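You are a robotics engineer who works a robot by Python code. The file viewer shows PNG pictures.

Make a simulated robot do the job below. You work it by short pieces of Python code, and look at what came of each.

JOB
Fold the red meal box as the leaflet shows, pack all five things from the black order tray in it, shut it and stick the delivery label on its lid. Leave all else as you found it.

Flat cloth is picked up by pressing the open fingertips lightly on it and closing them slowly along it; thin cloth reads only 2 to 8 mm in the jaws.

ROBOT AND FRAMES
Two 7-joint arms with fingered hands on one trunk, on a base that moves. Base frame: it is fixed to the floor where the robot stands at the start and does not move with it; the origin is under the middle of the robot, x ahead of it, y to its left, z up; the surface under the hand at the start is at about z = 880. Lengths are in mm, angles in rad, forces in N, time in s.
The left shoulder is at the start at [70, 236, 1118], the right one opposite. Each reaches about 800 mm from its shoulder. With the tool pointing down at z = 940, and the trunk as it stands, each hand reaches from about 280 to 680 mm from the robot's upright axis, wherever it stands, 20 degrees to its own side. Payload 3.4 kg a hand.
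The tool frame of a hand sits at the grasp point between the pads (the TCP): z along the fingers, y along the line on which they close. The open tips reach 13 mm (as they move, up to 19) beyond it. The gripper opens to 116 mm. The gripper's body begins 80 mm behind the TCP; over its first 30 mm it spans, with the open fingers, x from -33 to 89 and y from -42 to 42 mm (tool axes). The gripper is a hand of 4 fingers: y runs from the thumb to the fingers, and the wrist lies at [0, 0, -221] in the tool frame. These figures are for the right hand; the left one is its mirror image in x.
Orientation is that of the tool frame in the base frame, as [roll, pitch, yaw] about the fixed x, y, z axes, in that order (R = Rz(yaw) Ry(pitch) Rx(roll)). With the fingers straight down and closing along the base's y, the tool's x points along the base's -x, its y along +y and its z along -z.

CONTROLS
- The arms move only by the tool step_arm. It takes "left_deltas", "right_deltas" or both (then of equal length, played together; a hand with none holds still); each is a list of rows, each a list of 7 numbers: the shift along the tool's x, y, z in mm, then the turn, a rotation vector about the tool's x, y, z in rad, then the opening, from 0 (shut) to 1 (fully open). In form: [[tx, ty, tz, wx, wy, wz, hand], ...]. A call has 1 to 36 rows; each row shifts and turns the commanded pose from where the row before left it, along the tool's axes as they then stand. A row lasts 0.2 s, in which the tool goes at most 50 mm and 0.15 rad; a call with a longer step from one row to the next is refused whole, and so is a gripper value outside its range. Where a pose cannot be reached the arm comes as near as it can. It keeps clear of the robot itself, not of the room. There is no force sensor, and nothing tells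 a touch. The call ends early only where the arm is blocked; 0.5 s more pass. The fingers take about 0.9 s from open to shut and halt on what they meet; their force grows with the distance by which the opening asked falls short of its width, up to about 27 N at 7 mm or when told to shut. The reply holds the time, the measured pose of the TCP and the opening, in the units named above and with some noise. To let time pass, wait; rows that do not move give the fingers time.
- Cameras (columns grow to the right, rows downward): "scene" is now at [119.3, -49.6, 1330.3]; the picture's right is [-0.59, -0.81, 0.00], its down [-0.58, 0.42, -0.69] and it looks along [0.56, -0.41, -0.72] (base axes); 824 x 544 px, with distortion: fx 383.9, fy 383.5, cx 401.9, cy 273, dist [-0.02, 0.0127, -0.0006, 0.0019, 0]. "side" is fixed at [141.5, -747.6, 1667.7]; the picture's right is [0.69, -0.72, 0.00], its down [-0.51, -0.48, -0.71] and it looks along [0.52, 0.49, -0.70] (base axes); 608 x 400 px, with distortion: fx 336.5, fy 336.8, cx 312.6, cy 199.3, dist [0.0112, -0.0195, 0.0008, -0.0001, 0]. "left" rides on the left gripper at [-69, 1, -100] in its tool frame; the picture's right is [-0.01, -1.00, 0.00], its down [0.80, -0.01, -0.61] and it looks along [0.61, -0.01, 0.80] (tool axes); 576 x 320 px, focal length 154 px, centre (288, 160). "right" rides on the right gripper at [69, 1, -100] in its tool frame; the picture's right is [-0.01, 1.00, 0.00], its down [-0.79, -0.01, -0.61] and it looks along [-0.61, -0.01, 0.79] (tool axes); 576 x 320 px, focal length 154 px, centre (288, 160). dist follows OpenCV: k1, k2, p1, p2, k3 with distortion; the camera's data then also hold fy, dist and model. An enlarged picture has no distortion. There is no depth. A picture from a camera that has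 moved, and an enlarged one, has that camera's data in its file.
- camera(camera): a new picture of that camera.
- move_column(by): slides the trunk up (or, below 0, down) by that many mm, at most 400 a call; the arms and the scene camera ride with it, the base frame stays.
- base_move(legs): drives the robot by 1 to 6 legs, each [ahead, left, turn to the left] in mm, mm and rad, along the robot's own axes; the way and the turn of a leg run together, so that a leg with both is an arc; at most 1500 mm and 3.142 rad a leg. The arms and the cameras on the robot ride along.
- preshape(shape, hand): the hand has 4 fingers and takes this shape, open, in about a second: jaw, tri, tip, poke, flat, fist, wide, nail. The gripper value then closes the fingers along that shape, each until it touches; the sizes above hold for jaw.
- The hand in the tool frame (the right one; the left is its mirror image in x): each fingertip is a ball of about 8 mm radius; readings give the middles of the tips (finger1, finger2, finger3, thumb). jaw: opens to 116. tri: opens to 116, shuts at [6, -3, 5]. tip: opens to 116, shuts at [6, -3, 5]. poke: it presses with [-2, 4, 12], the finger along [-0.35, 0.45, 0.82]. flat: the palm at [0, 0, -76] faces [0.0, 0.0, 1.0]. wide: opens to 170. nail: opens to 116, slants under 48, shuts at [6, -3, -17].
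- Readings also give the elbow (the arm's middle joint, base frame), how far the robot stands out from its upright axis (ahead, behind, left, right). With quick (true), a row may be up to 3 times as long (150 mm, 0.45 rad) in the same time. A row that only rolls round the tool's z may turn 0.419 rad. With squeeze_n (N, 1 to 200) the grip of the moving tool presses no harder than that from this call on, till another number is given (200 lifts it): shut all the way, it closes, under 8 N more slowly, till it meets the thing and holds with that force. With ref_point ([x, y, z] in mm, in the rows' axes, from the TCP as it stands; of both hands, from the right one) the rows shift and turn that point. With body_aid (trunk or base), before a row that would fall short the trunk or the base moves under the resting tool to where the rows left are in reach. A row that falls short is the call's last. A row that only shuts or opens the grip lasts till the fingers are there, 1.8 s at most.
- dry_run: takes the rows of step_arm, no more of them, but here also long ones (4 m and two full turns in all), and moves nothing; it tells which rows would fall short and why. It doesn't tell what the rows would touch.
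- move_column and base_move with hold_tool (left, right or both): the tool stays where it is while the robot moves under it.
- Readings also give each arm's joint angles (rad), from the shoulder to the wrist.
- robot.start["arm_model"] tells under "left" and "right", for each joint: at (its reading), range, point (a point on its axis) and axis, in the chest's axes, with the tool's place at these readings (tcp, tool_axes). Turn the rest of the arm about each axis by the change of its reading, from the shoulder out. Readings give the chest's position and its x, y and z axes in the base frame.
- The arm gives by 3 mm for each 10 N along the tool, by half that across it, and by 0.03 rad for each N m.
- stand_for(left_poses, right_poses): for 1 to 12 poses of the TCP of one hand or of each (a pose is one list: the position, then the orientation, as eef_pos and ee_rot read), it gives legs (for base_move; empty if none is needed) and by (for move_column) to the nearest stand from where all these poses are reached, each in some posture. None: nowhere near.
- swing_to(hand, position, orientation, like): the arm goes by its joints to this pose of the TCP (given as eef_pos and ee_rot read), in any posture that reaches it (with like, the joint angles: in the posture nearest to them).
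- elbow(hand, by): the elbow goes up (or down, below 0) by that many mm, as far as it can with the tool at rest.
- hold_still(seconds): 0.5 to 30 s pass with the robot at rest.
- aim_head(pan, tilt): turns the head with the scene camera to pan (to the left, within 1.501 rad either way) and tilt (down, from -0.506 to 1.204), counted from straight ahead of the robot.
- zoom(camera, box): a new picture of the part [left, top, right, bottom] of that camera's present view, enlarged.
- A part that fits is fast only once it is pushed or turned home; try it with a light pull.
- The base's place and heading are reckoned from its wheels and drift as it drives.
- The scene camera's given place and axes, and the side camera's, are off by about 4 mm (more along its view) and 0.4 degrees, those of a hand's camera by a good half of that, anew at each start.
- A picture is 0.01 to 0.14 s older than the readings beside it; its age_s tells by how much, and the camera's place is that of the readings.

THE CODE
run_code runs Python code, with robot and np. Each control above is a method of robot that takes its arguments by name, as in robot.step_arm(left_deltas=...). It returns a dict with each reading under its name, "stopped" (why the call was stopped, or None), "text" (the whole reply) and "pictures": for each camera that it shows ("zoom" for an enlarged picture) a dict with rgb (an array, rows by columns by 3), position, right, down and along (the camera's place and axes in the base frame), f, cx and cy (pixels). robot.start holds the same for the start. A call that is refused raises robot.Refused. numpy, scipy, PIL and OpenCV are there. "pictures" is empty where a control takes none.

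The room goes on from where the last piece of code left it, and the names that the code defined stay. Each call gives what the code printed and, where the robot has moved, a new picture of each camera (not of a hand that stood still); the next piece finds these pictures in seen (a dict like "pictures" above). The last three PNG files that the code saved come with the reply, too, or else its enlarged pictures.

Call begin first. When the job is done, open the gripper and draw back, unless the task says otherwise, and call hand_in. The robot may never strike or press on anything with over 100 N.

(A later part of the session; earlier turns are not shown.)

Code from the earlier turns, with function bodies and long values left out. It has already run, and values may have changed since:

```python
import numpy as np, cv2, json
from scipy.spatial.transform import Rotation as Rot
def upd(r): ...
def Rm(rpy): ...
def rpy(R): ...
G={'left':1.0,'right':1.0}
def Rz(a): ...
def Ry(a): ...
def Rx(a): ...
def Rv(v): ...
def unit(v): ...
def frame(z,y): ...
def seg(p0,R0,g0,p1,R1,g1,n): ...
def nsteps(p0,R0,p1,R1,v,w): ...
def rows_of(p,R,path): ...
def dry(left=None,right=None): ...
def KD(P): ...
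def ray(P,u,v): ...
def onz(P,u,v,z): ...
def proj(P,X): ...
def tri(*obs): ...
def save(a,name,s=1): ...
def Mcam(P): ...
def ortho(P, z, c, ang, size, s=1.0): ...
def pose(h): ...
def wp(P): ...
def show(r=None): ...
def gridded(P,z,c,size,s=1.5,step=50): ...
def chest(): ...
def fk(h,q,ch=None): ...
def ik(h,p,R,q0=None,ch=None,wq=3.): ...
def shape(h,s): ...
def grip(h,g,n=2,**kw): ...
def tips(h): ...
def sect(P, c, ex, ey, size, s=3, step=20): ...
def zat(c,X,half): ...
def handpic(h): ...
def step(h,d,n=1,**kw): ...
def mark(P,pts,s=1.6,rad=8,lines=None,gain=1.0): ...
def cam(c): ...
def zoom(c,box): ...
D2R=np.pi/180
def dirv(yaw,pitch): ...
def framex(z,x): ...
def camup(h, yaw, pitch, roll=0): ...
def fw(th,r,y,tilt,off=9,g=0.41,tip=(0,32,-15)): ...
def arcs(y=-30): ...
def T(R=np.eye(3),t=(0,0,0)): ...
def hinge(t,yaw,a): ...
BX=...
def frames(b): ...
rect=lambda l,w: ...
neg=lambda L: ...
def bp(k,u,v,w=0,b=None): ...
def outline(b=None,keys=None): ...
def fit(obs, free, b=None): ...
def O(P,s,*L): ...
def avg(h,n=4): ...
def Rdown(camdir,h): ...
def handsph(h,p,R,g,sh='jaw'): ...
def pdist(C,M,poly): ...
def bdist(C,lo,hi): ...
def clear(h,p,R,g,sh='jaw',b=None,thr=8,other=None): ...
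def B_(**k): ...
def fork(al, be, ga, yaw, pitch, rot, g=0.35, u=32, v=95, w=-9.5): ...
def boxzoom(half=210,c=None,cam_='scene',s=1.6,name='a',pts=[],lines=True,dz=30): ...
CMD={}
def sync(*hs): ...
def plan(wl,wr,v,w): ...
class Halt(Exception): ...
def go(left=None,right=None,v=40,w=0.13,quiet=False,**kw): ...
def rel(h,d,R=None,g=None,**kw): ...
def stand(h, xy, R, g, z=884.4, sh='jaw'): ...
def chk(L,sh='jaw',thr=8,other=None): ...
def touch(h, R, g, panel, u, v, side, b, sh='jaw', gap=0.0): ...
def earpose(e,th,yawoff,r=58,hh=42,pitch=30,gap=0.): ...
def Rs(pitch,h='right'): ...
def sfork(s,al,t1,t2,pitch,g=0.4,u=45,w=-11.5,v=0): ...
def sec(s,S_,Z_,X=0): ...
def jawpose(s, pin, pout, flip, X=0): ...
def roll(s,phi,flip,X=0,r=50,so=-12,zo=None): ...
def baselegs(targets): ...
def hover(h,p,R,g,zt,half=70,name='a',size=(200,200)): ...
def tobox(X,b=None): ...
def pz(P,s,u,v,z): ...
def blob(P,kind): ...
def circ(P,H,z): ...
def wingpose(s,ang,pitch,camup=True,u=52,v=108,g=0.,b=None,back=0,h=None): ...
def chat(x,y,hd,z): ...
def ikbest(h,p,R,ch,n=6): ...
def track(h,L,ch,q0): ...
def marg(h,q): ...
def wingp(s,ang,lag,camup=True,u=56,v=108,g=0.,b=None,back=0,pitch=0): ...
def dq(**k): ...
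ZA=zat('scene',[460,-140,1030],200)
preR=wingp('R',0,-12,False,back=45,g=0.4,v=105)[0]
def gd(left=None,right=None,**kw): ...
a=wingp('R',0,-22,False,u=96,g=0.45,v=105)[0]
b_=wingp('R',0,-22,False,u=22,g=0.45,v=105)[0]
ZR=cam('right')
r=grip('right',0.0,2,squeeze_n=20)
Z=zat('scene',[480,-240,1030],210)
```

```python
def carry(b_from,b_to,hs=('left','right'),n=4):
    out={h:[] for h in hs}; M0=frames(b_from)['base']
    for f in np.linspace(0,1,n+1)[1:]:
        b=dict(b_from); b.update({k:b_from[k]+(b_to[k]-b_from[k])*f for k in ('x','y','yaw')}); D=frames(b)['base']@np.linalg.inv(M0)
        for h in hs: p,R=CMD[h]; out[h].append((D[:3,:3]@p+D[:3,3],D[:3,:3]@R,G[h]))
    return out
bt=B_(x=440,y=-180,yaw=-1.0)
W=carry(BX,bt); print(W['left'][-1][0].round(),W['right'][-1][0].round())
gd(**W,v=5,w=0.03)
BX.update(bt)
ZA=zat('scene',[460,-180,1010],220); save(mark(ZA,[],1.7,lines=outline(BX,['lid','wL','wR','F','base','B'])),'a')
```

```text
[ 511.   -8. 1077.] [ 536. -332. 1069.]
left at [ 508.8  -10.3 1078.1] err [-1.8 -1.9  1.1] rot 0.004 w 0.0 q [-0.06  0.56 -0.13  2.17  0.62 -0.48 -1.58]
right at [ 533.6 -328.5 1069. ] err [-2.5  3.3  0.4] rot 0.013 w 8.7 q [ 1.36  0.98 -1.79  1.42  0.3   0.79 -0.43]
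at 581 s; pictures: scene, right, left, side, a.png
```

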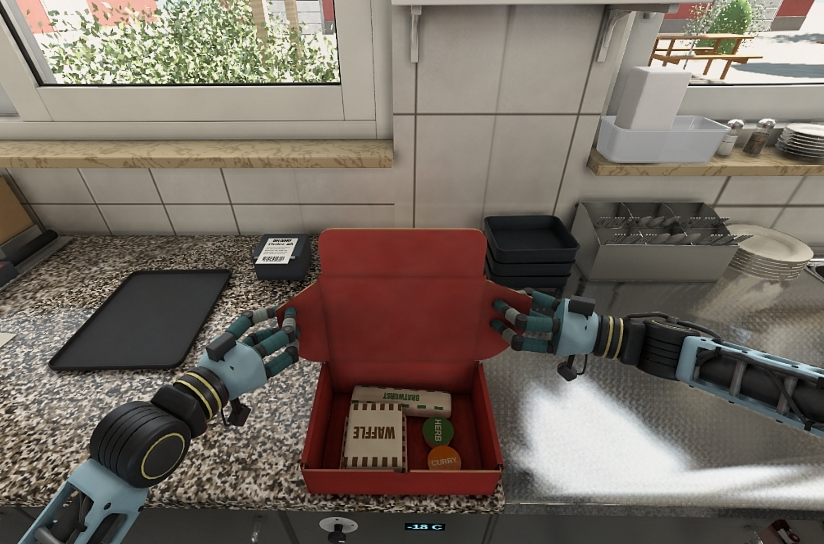

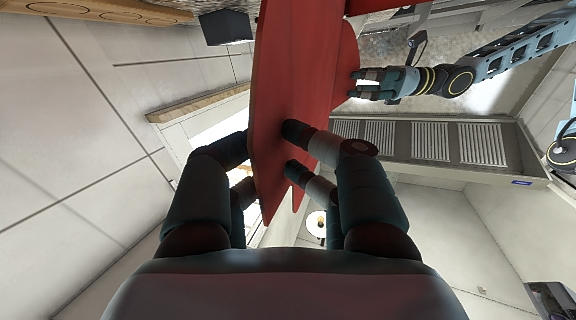

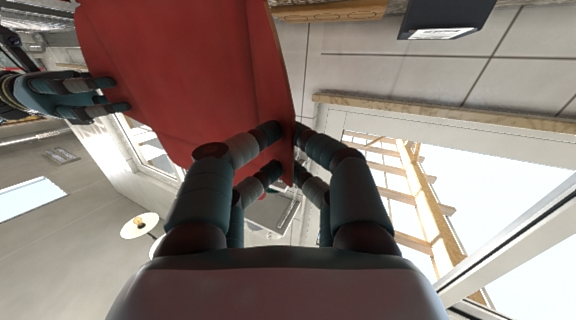

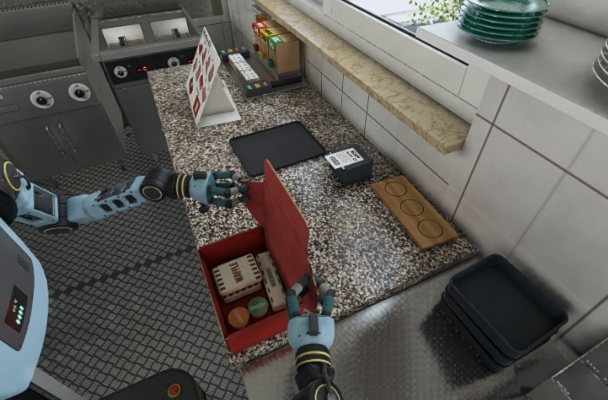

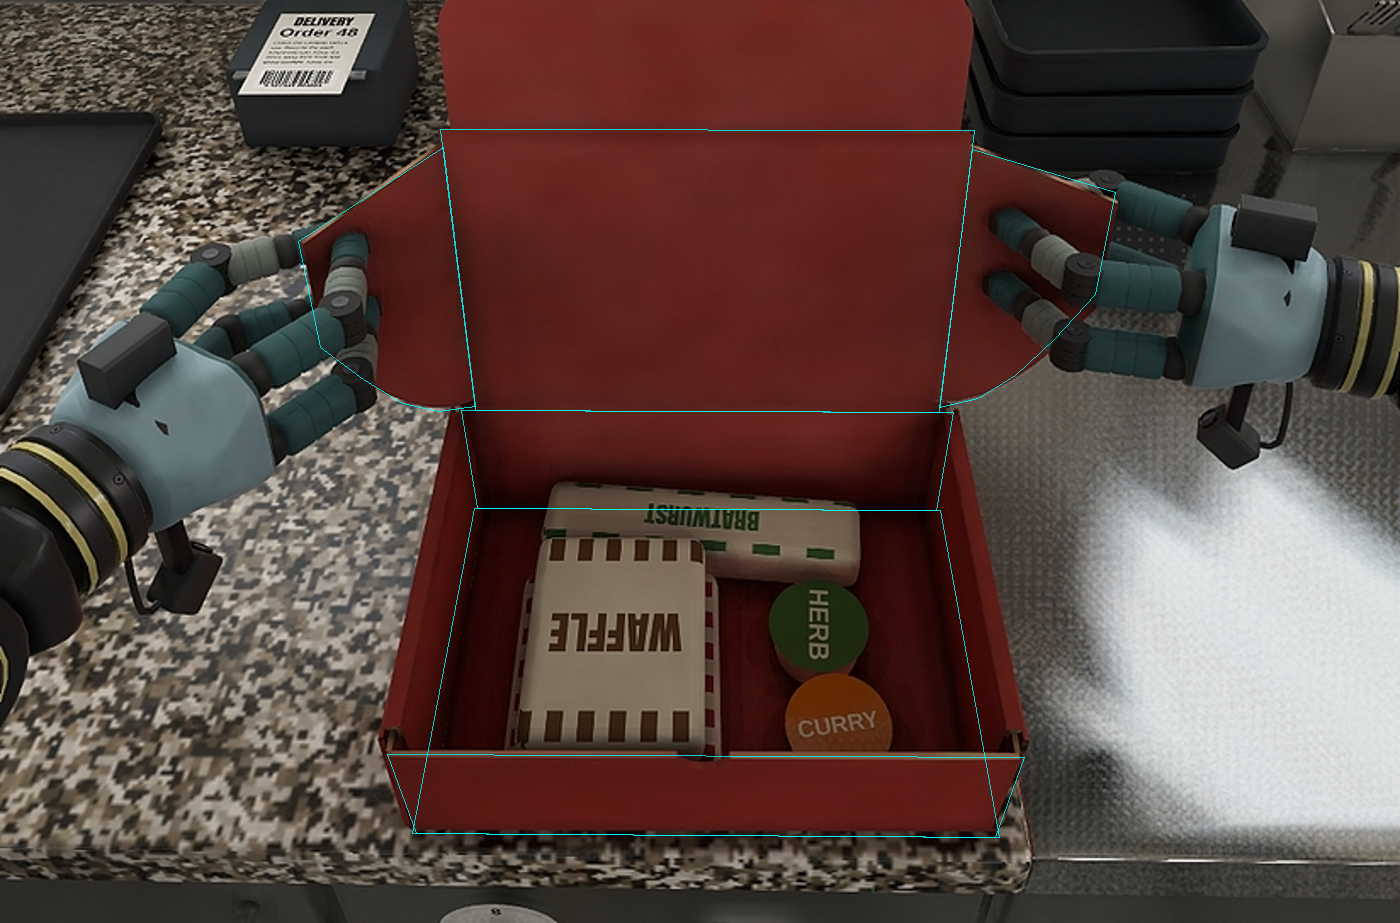

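```python
def inwing(s,h):
    p,R=pose(h); M=frames(BX)['w'+s]; c=(np.linalg.inv(M)@np.r_[tips(h).mean(0),1])[:3]; z=M[:3,:3].T@R[:,2]
    return c.round(1),np.degrees(np.arctan2(z[2],-z[0])).round(1)
print(inwing('L','left'),inwing('R','right'))
c,_=inwing('L','left'); uL,vL=c[0],-c[1]
t,_=wingp('L',33.3,-31,False,u=uL,v=vL); print(t[0].round(1),CMD['left'][0].round(1),np.degrees(np.linalg.norm(Rot.from_matrix(t[1].T@CMD['left'][1]).as_rotvec())))
L=[wingp('L',a,l,False,u=uL,v=vL)[0] for a,l in ((45,-22),(60,-13),(75,-5),(90,2))]
gd(left=L,v=7,w=0.07)
BX['wL']=90
ZA=zat('scene',[460,-180,1010],220); save(mark(ZA,[],1.7,lines=outline(BX,['lid','wL','wR','F','base','B'])),'a')
```

```text
(array([  54.5, -110.9,    2. ]), np.float64(-31.2)) (array([ 22.4, 105.6,   1.1]), np.float64(-24.1))
[ 510.   -10.  1077.9] [ 510.6   -8.4 1077. ] 1.3002926194915263
left at [ 483.8  -59.6 1081.7] err [-0.5 -2.5  1.2] rot 0.005 w 0.0 q [-0.19 -0.06 -0.36  2.28 -0.51 -0.68 -1.25]
at 584 s; pictures: scene, left, side, a.png
```

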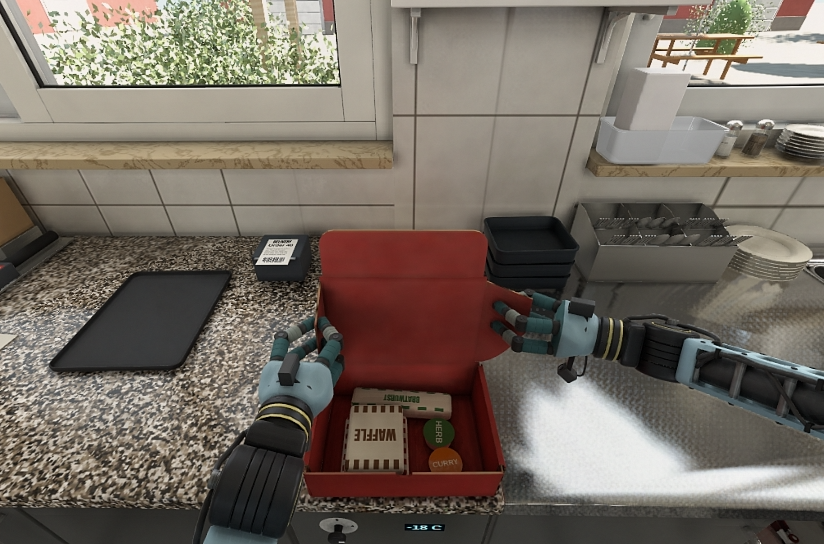

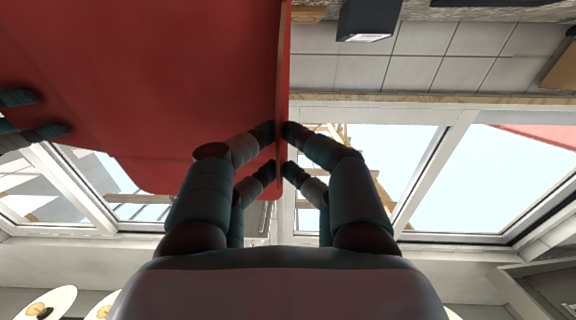

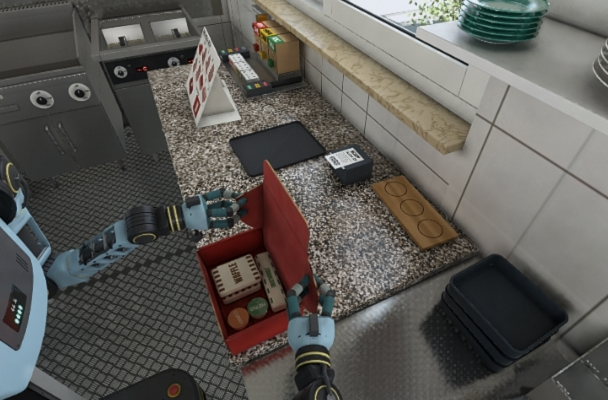

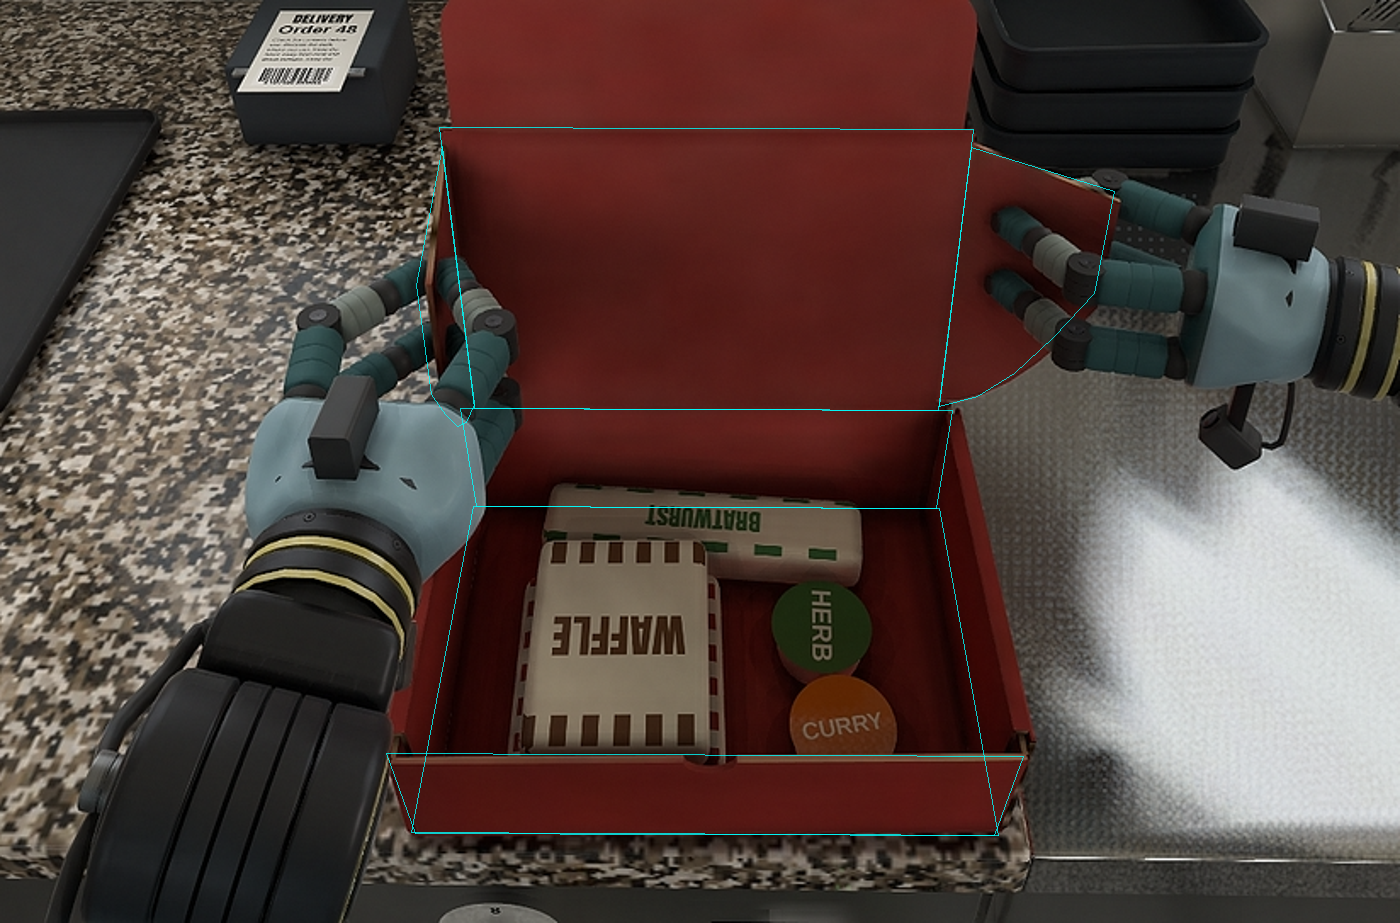

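```python
BX['y']=-181.5
L=[wingp('L',a,l,False,u=uL,v=vL)[0] for a,l in ((105,7),(120,13),(133,18))]
gd(left=L,v=7,w=0.07)
ZB=zat('scene',[480,-150,1060],150); save(mark(ZB,[],1.5,lines=outline(B_(wL=133),['lid','wL','wR'])),'b')
bb=B_(wL=133)
upd(robot.hold_still(seconds=0.5))
gd(left=[wingp('L',a,l,False,u=uL,v=vL)[0] for a,l in ((120,13),(105,7),(92,2))],v=8,w=0.08)
grip('left',0.4,2)
ZA=zat('scene',[480,-150,1060],150); save(mark(ZA,[],1.7,lines=outline(B_(wL=90),['lid','wL','wR'])),'a')
ZL=cam('left'); save(mark(ZL,[],2.2,lines=outline(B_(wL=90),['wL'])),'c')
```

```text
left at [ 496.7  -98.4 1080.3] err [-1.9 -0.1  1.4] rot 0.011 w 0.0 q [ 0.18 -0.13 -0.73  1.84 -1.28 -1.29 -0.59]
left at [ 483.3  -63.9 1081.7] err [-1.  -3.2  1.2] rot 0.004 w 0.0 q [ 0.    0.29 -0.56  2.26 -0.68 -0.93 -0.77]
at 591 s; pictures: scene, left, side, b.png, a.png, c.png
```

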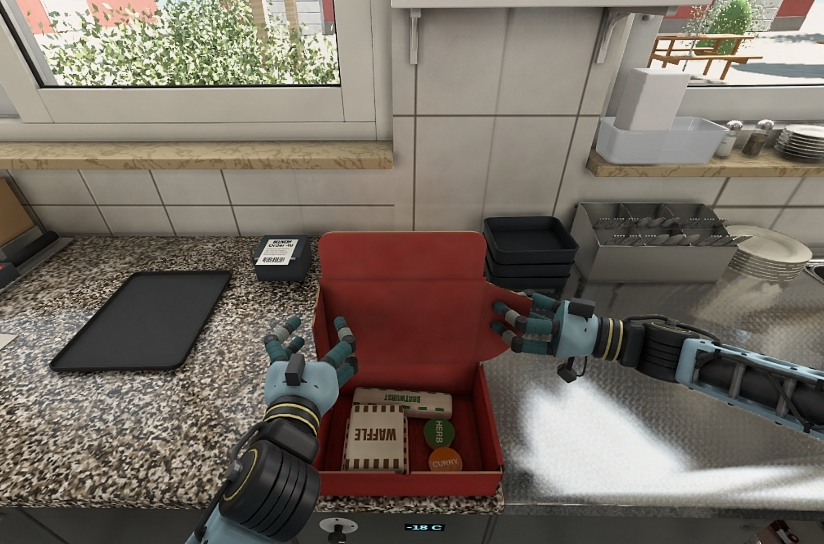

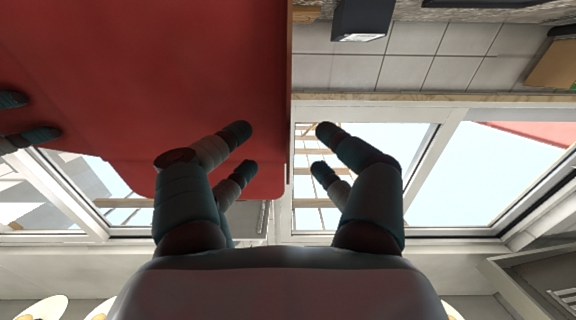

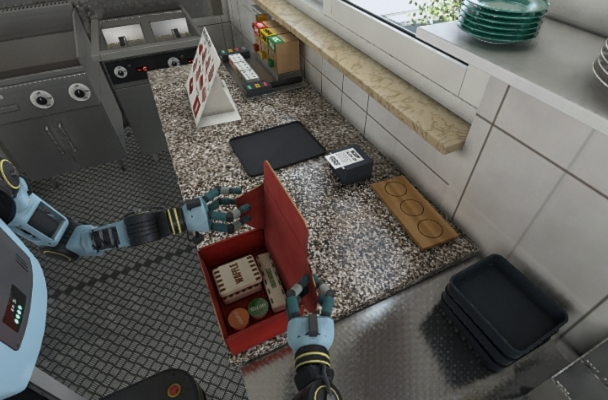

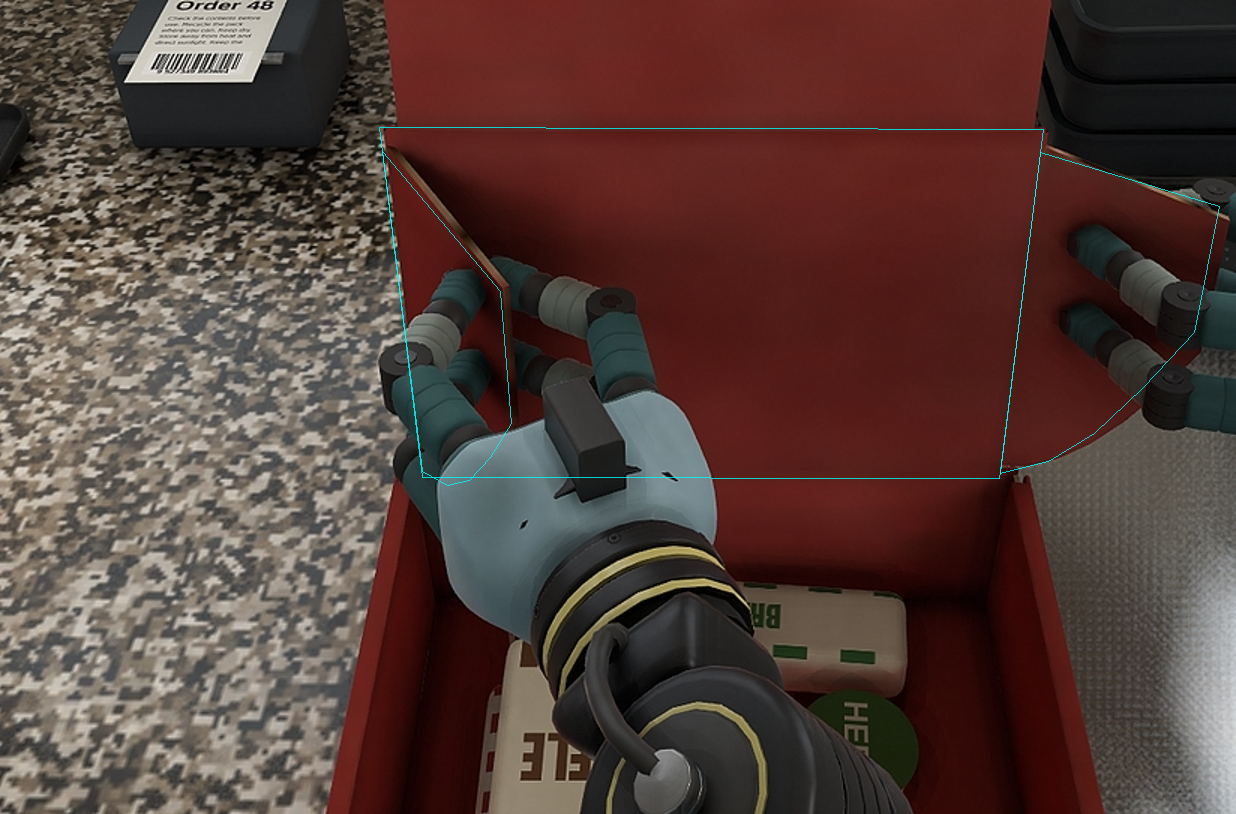

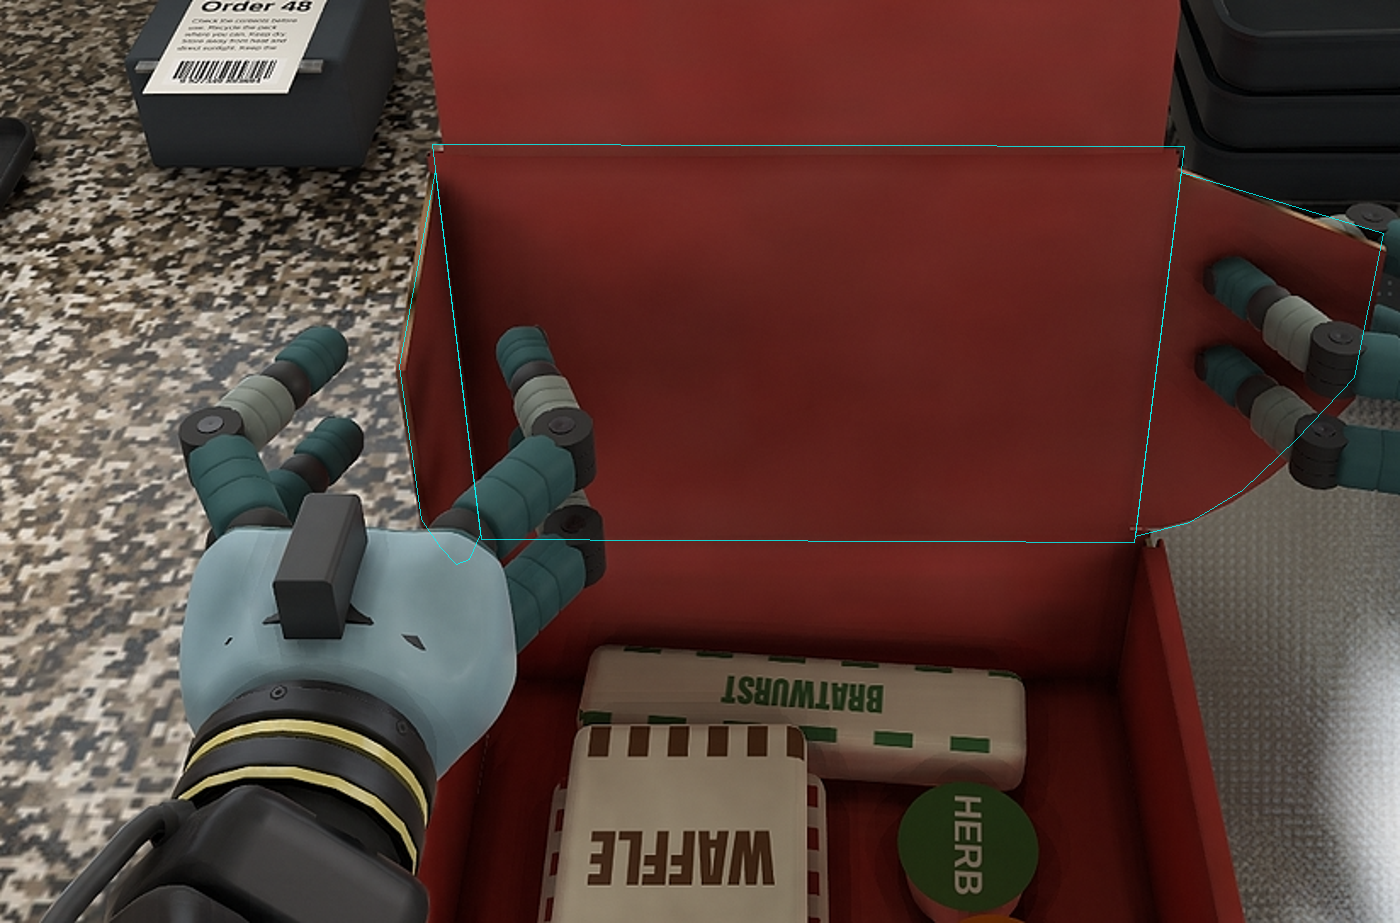

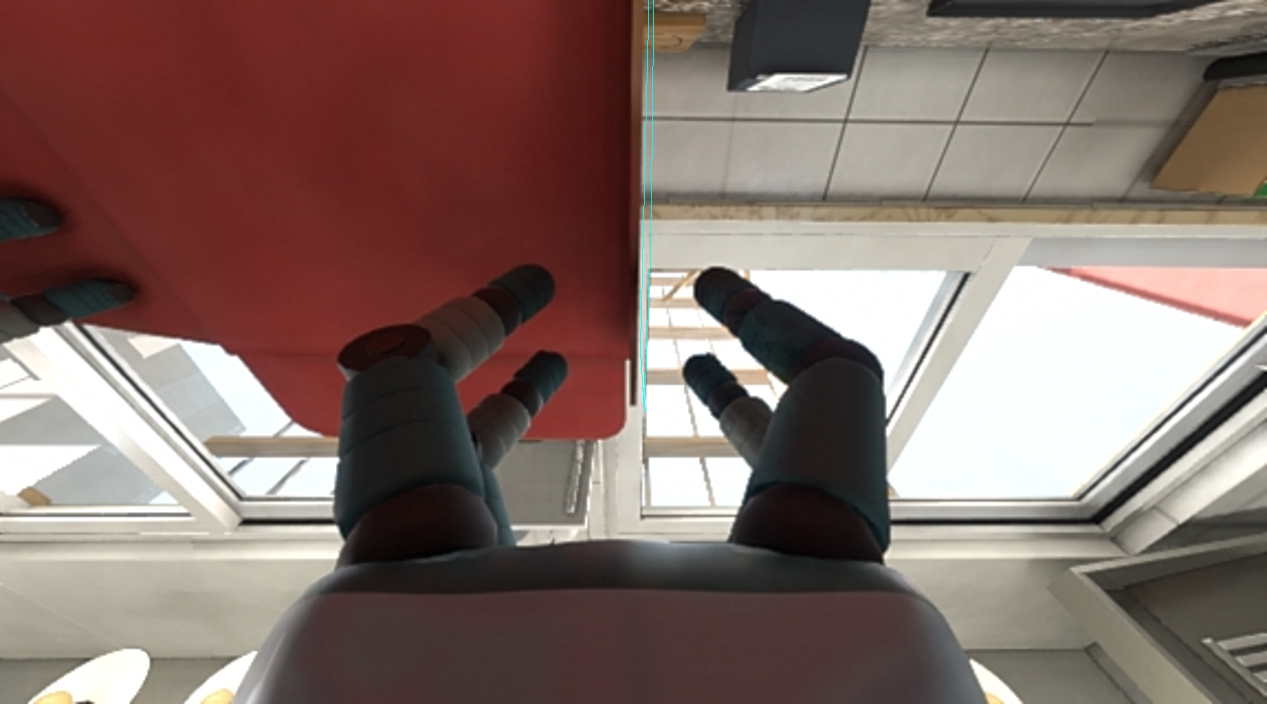

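```python
gd(left=wingp('L',89,0,False,u=uL,v=vL,g=0.4)[0],v=8)
grip('left',0.0,2,squeeze_n=12)
gd(left=[wingp('L',a,l,False,u=uL,v=vL)[0] for a,l in ((105,7),(120,13),(130,17),(137.5,20))],v=7,w=0.07)
ZB=zat('scene',[480,-150,1060],150); save(mark(ZB,[],1.5,lines=outline(B_(wL=138),['lid','wL','wR'])),'b')
gd(left=[wingp('L',a,l,False,u=uL,v=vL)[0] for a,l in ((120,13),(105,7),(93,2))],v=8,w=0.08)
grip('left',0.4,2)
ZA=zat('scene',[480,-150,1060],150); save(mark(ZA,[],1.7,lines=outline(B_(wL=93),['lid','wL','wR'])),'a')
```

```text
left at [ 484.5  -59.4 1081. ] err [ 0.2 -1.7  0.5] rot 0.004 w 46.1 q [ 0.    0.32 -0.55  2.27 -0.64 -0.91 -0.77]
left at [ 502.3 -103.4 1079.4] err [ 0.6 -1.9  0.8] rot 0.006 w 0.0 q [ 0.26 -0.1  -0.78  1.79 -1.25 -1.39 -0.55]
left at [ 483.7  -64.1 1081.2] err [-0.6 -2.4  0.7] rot 0.006 w 0.0 q [ 0.06  0.35 -0.62  2.25 -0.7  -1.   -0.7 ]
at 601 s; pictures: scene, side, b.png, a.png
```

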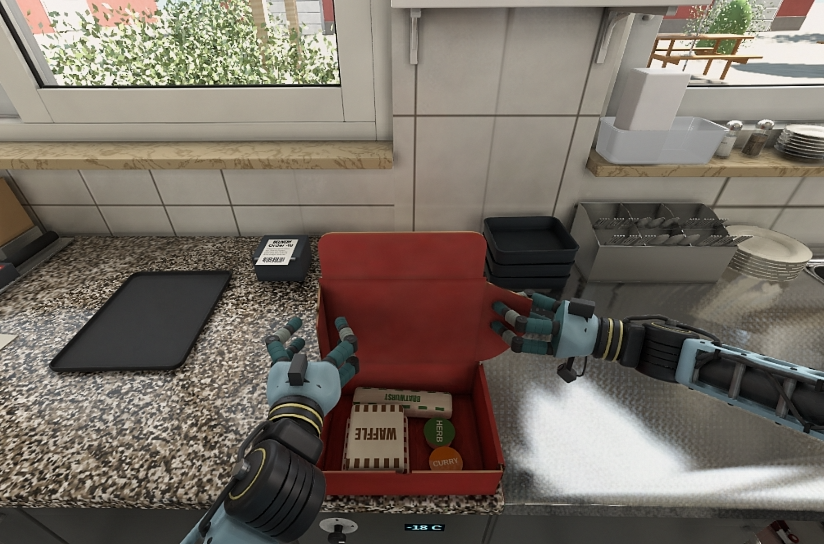

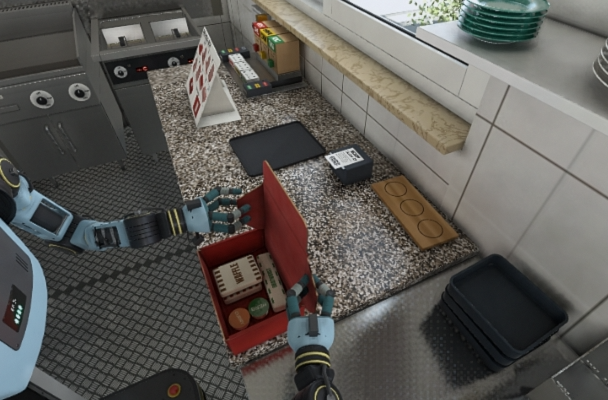

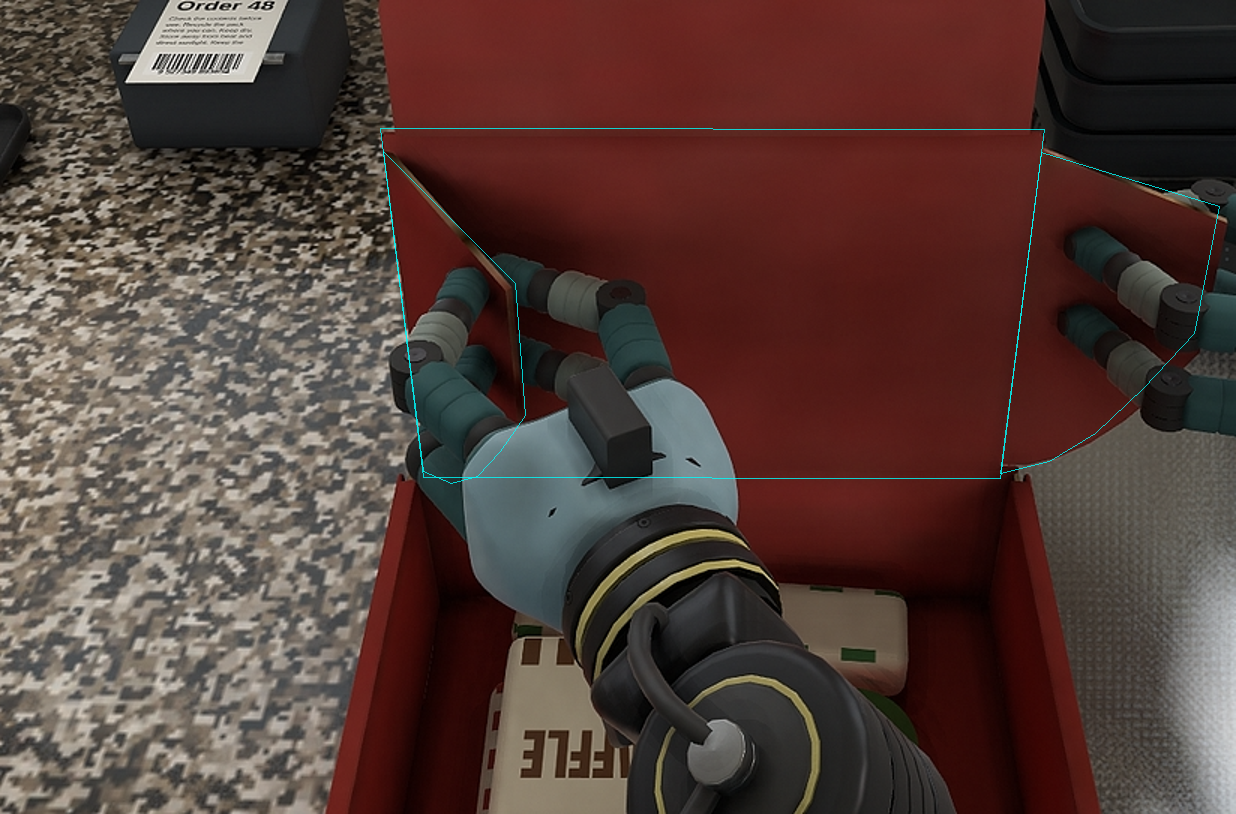

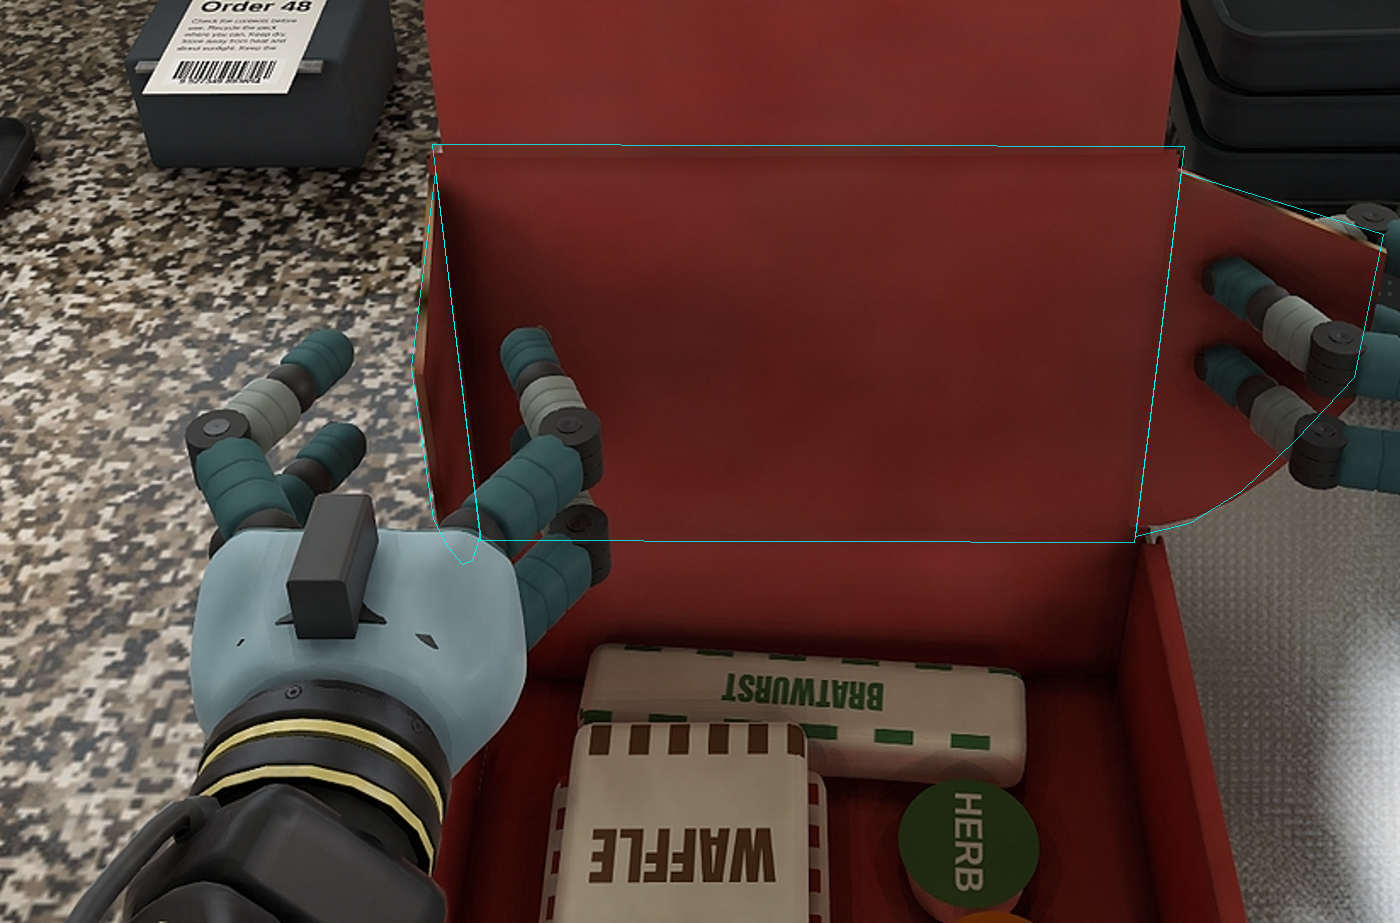

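```python
BX['wL']=94; BX['lid']=-4
def tuckp(ang,lag,camleft=True,u=58,Y=35,g=0.,b=None,back=0,h='left',yaw=0):
    b=dict(b or BX); b['tuck']=ang; M=frames(b)['tuck']; eu=M[:3,0]; ey=M[:3,1]; c=M[:3,3]+eu*u+ey*Y
    z=Rv(ey*lag*D2R)@(-eu); cd=ey if camleft else -ey
    R=framex(z,cd if h=='right' else -cd); return (c-(5+back)*z,R,g),b
t,b=tuckp(0,-20); print(t[0].round(),t[1][:,2].round(2))
out=wingp('L',93,2,False,u=uL,v=vL,g=0.4,back=45)[0]
for cl in (True,False):
    pre=tuckp(0,-20,cl,u=100,g=0.35)[0]
    L=[out,(out[0]+[-10,0,120],out[1],0.35),(pre[0]+[-60,0,10],pre[1],0.35),pre,tuckp(0,-20,cl,g=0.35)[0]]+[tuckp(a,l,cl)[0] for a,l in ((20,-15),(40,-8),(60,0),(80,8),(100,16),(110,20))]
    L+=[tuckp(a,l,cl,b=B_(lid=ld))[0] for ld,a,l in ((-4,70,0),(20,65,5),(40,65,18),(58,62,30))]
    print(cl,dq(left=L)[:300])
for ld,a,l in ((-4,0,-20),(-4,110,20),(40,65,18),(58,62,30)):
    t,b=tuckp(a,l,True,b=B_(lid=ld,wR=94)); print(ld,a,t[0].round(),t[1][:,2].round(2),clear('left',*t,b=b,thr=15))
```

```text
[ 550. -148. 1199.] [ 0.26 -0.   -0.97]
True left hand would fall short: row 2, 3 (row 2: joint 4 at its end (1 is at the shoulder); short by 51.0 mm and 0.0 rad; another posture of the arm reaches the last pose; with body_aid the robot looks for a place from which the rows are in reach)
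False left hand would fall short: row 2 (row 2: joint 4 at its end (1 is at the shoulder); short by 51.0 mm and 0.0 rad; another posture of the arm reaches the last pose; with body_aid the robot looks for a place from which the rows are in reach)
-4 0 [ 550. -148. 1199.] [ 0.26 -0.   -0.97] tuck:tip+- -2
-4 110 [ 485. -147. 1122.] [ 1.   -0.02 -0.09] tuck:tip-- -2
40 65 [ 361. -145. 1085.] [ 1.   -0.02 -0.07] tuck:tip-+ -2
58 62 [ 330. -145. 1031.] [ 1.   -0.02 -0.02] tuck:fin++ -2
at 601 s; pictures: scene, side
```

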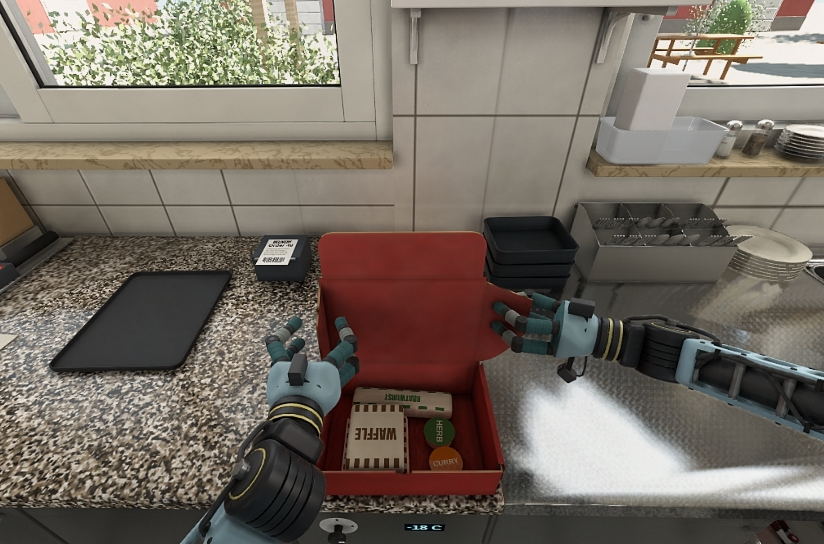

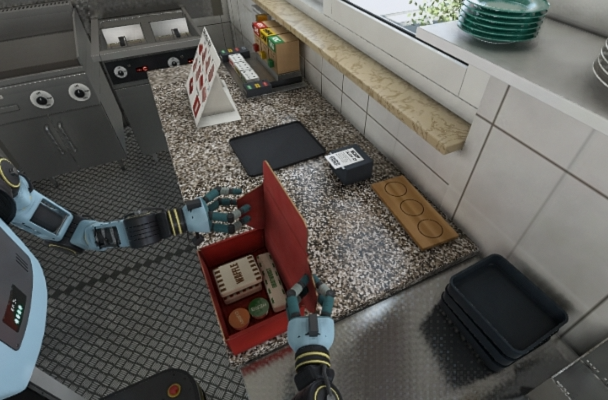

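```python
def interp(Ra,Rb,f): return Ra@Rv(Rot.from_matrix(Ra.T@Rb).as_rotvec()*f)
cl=False
pre=tuckp(0,-20,cl,u=100,g=0.35)[0]
mid=(np.array([440,-100,1120.]),interp(out[1],pre[1],0.55),0.35)
L=[out,mid,(pre[0]+[-75,0,-10],pre[1],0.35),(pre[0]+[-45,0,15],pre[1],0.35),pre]
for t in L: print(t[0].round(),clear('left',*t,thr=20))
print(dq(left=L))
cl=True
pre2=tuckp(0,-20,cl,u=100,g=0.35)[0]
mid=(np.array([440,-100,1120.]),interp(out[1],pre2[1],0.55),0.35)
L2=[out,mid,(pre2[0]+[-75,0,-10],pre2[1],0.35),(pre2[0]+[-45,0,15],pre2[1],0.35),pre2]
print(dq(left=L2))
for name,LL,c_ in (('R',L,False),('L',L2,True)):
    q=None; W_=LL+[tuckp(a,l,c_)[0] for a,l in ((0,-20),(40,-8),(80,8),(110,20))]
    for t in W_: q,e=ik('left',t[0],t[1],q); print(name,t[0].round(),q.round(2),round(e,1))
```

```text
[ 438.  -62. 1084.] 
[ 440. -100. 1120.] 
[ 479. -148. 1231.] 
[ 509. -148. 1256.] 
[ 554. -148. 1241.] 
every row is in reach
every row is in reach
R [ 438.  -62. 1084.] [-0.07  0.4  -0.66  2.38 -0.81 -1.02 -0.66] 0.0
R [ 440. -100. 1120.] [ 0.37 -0.38 -0.58  2.1  -0.83 -1.92 -0.52] 0.1
R [ 479. -148. 1231.] [ 1.68  0.19 -1.07  1.33  1.3  -1.99  1.04] 0.2
R [ 509. -148. 1256.] [ 1.77  0.11 -1.08  1.08  1.27 -1.96  0.89] 0.0
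R [ 554. -148. 1241.] [ 1.8  -0.   -1.13  0.77  1.22 -1.85  0.72] 0.1
R [ 550. -148. 1199.] [ 1.69  0.08 -1.14  0.96  1.21 -1.82  0.8 ] 0.0
R [ 509. -148. 1188.] [ 1.52  0.38 -1.2   1.8   0.86 -1.72  1.21] 0.1
R [ 485. -147. 1153.] [ 1.41  0.49 -1.45  2.14  0.3  -1.67  1.49] 0.0
R [ 485. -147. 1122.] [ 1.34  0.49 -1.72  2.13 -0.21 -1.66  1.68] 0.0
L [ 438.  -62. 1084.] [-0.07  0.4  -0.66  2.38 -0.81 -1.02 -0.66] 0.0
L [ 440. -100. 1120.] [ 0.61  0.39 -0.55  2.33  0.42 -1.78 -1.67] 0.1
L [ 479. -148. 1231.] [ 1.68  0.19 -1.07  1.33  1.3  -1.99 -2.1 ] 0.2
L [ 509. -148. 1256.] [ 1.77  0.11 -1.08  1.08  1.28 -1.96 -2.25] 0.0
L [ 554. -148. 1241.] [ 1.8  -0.   -1.13  0.78  1.22 -1.85 -2.43] 0.1
L [ 550. -148. 1199.] [ 1.69  0.08 -1.15  0.96  1.21 -1.82 -2.34] 0.0
L [ 509. -148. 1188.] [ 1.52  0.38 -1.2   1.8   0.86 -1.72 -1.93] 0.1
L [ 485. -147. 1153.] [ 1.41  0.49 -1.45  2.14  0.3  -1.67 -1.65] 0.0
L [ 485. -147. 1122.] [ 1.34  0.49 -1.72  2.13 -0.21 -1.66 -1.46] 0.0
at 601 s; pictures: scene, side
```

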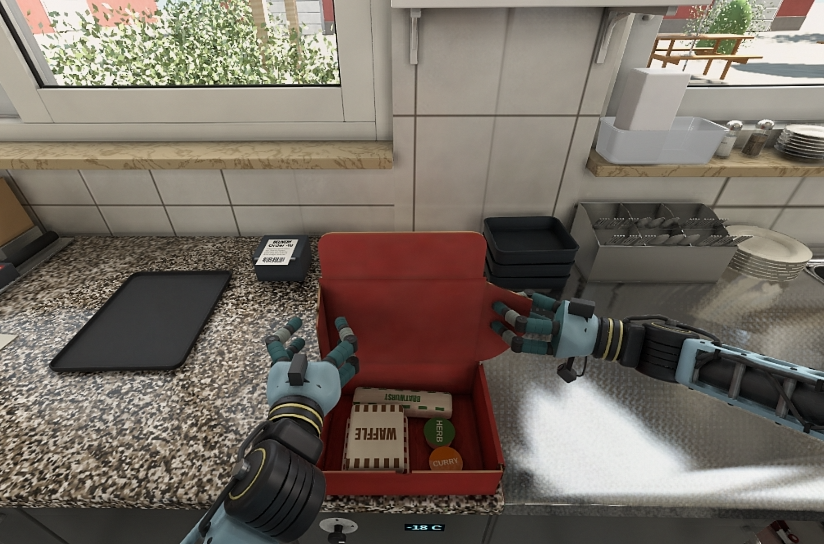

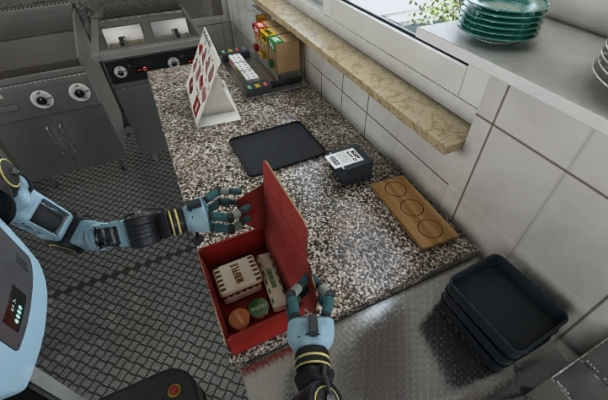

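```python
for i in range(len(L2)-1):
    for f in (0.33,0.66):
        c_=clear('left',L2[i][0]*(1-f)+L2[i+1][0]*f,interp(L2[i][1],L2[i+1][1],f),0.4,thr=12)
        if c_: print(i,f,c_)
gd(left=L2[0],v=15)
gd(left=L2[1:],v=25,w=0.12)
ZL=cam('left'); save(mark(ZL,[],2.2,lines=outline(BX,['tuck'])),'c')
ZS=zat('side',[530,-180,1120],170); save(ZS,'b',1.8)
```

```text
left at [ 437.4  -63.9 1084.4] err [-0.4 -2.2  0.5] rot 0.008 w 46.1 q [-0.07  0.39 -0.66  2.4  -0.81 -1.03 -0.67]
left at [ 553.4 -151.7 1241.4] err [-0.4 -3.2  0.7] rot 0.007 w 40.4 q [ 1.84  0.02 -1.22  0.8   1.33 -1.83 -2.4 ]
at 607 s; pictures: scene, left, side, c.png, b.png
```

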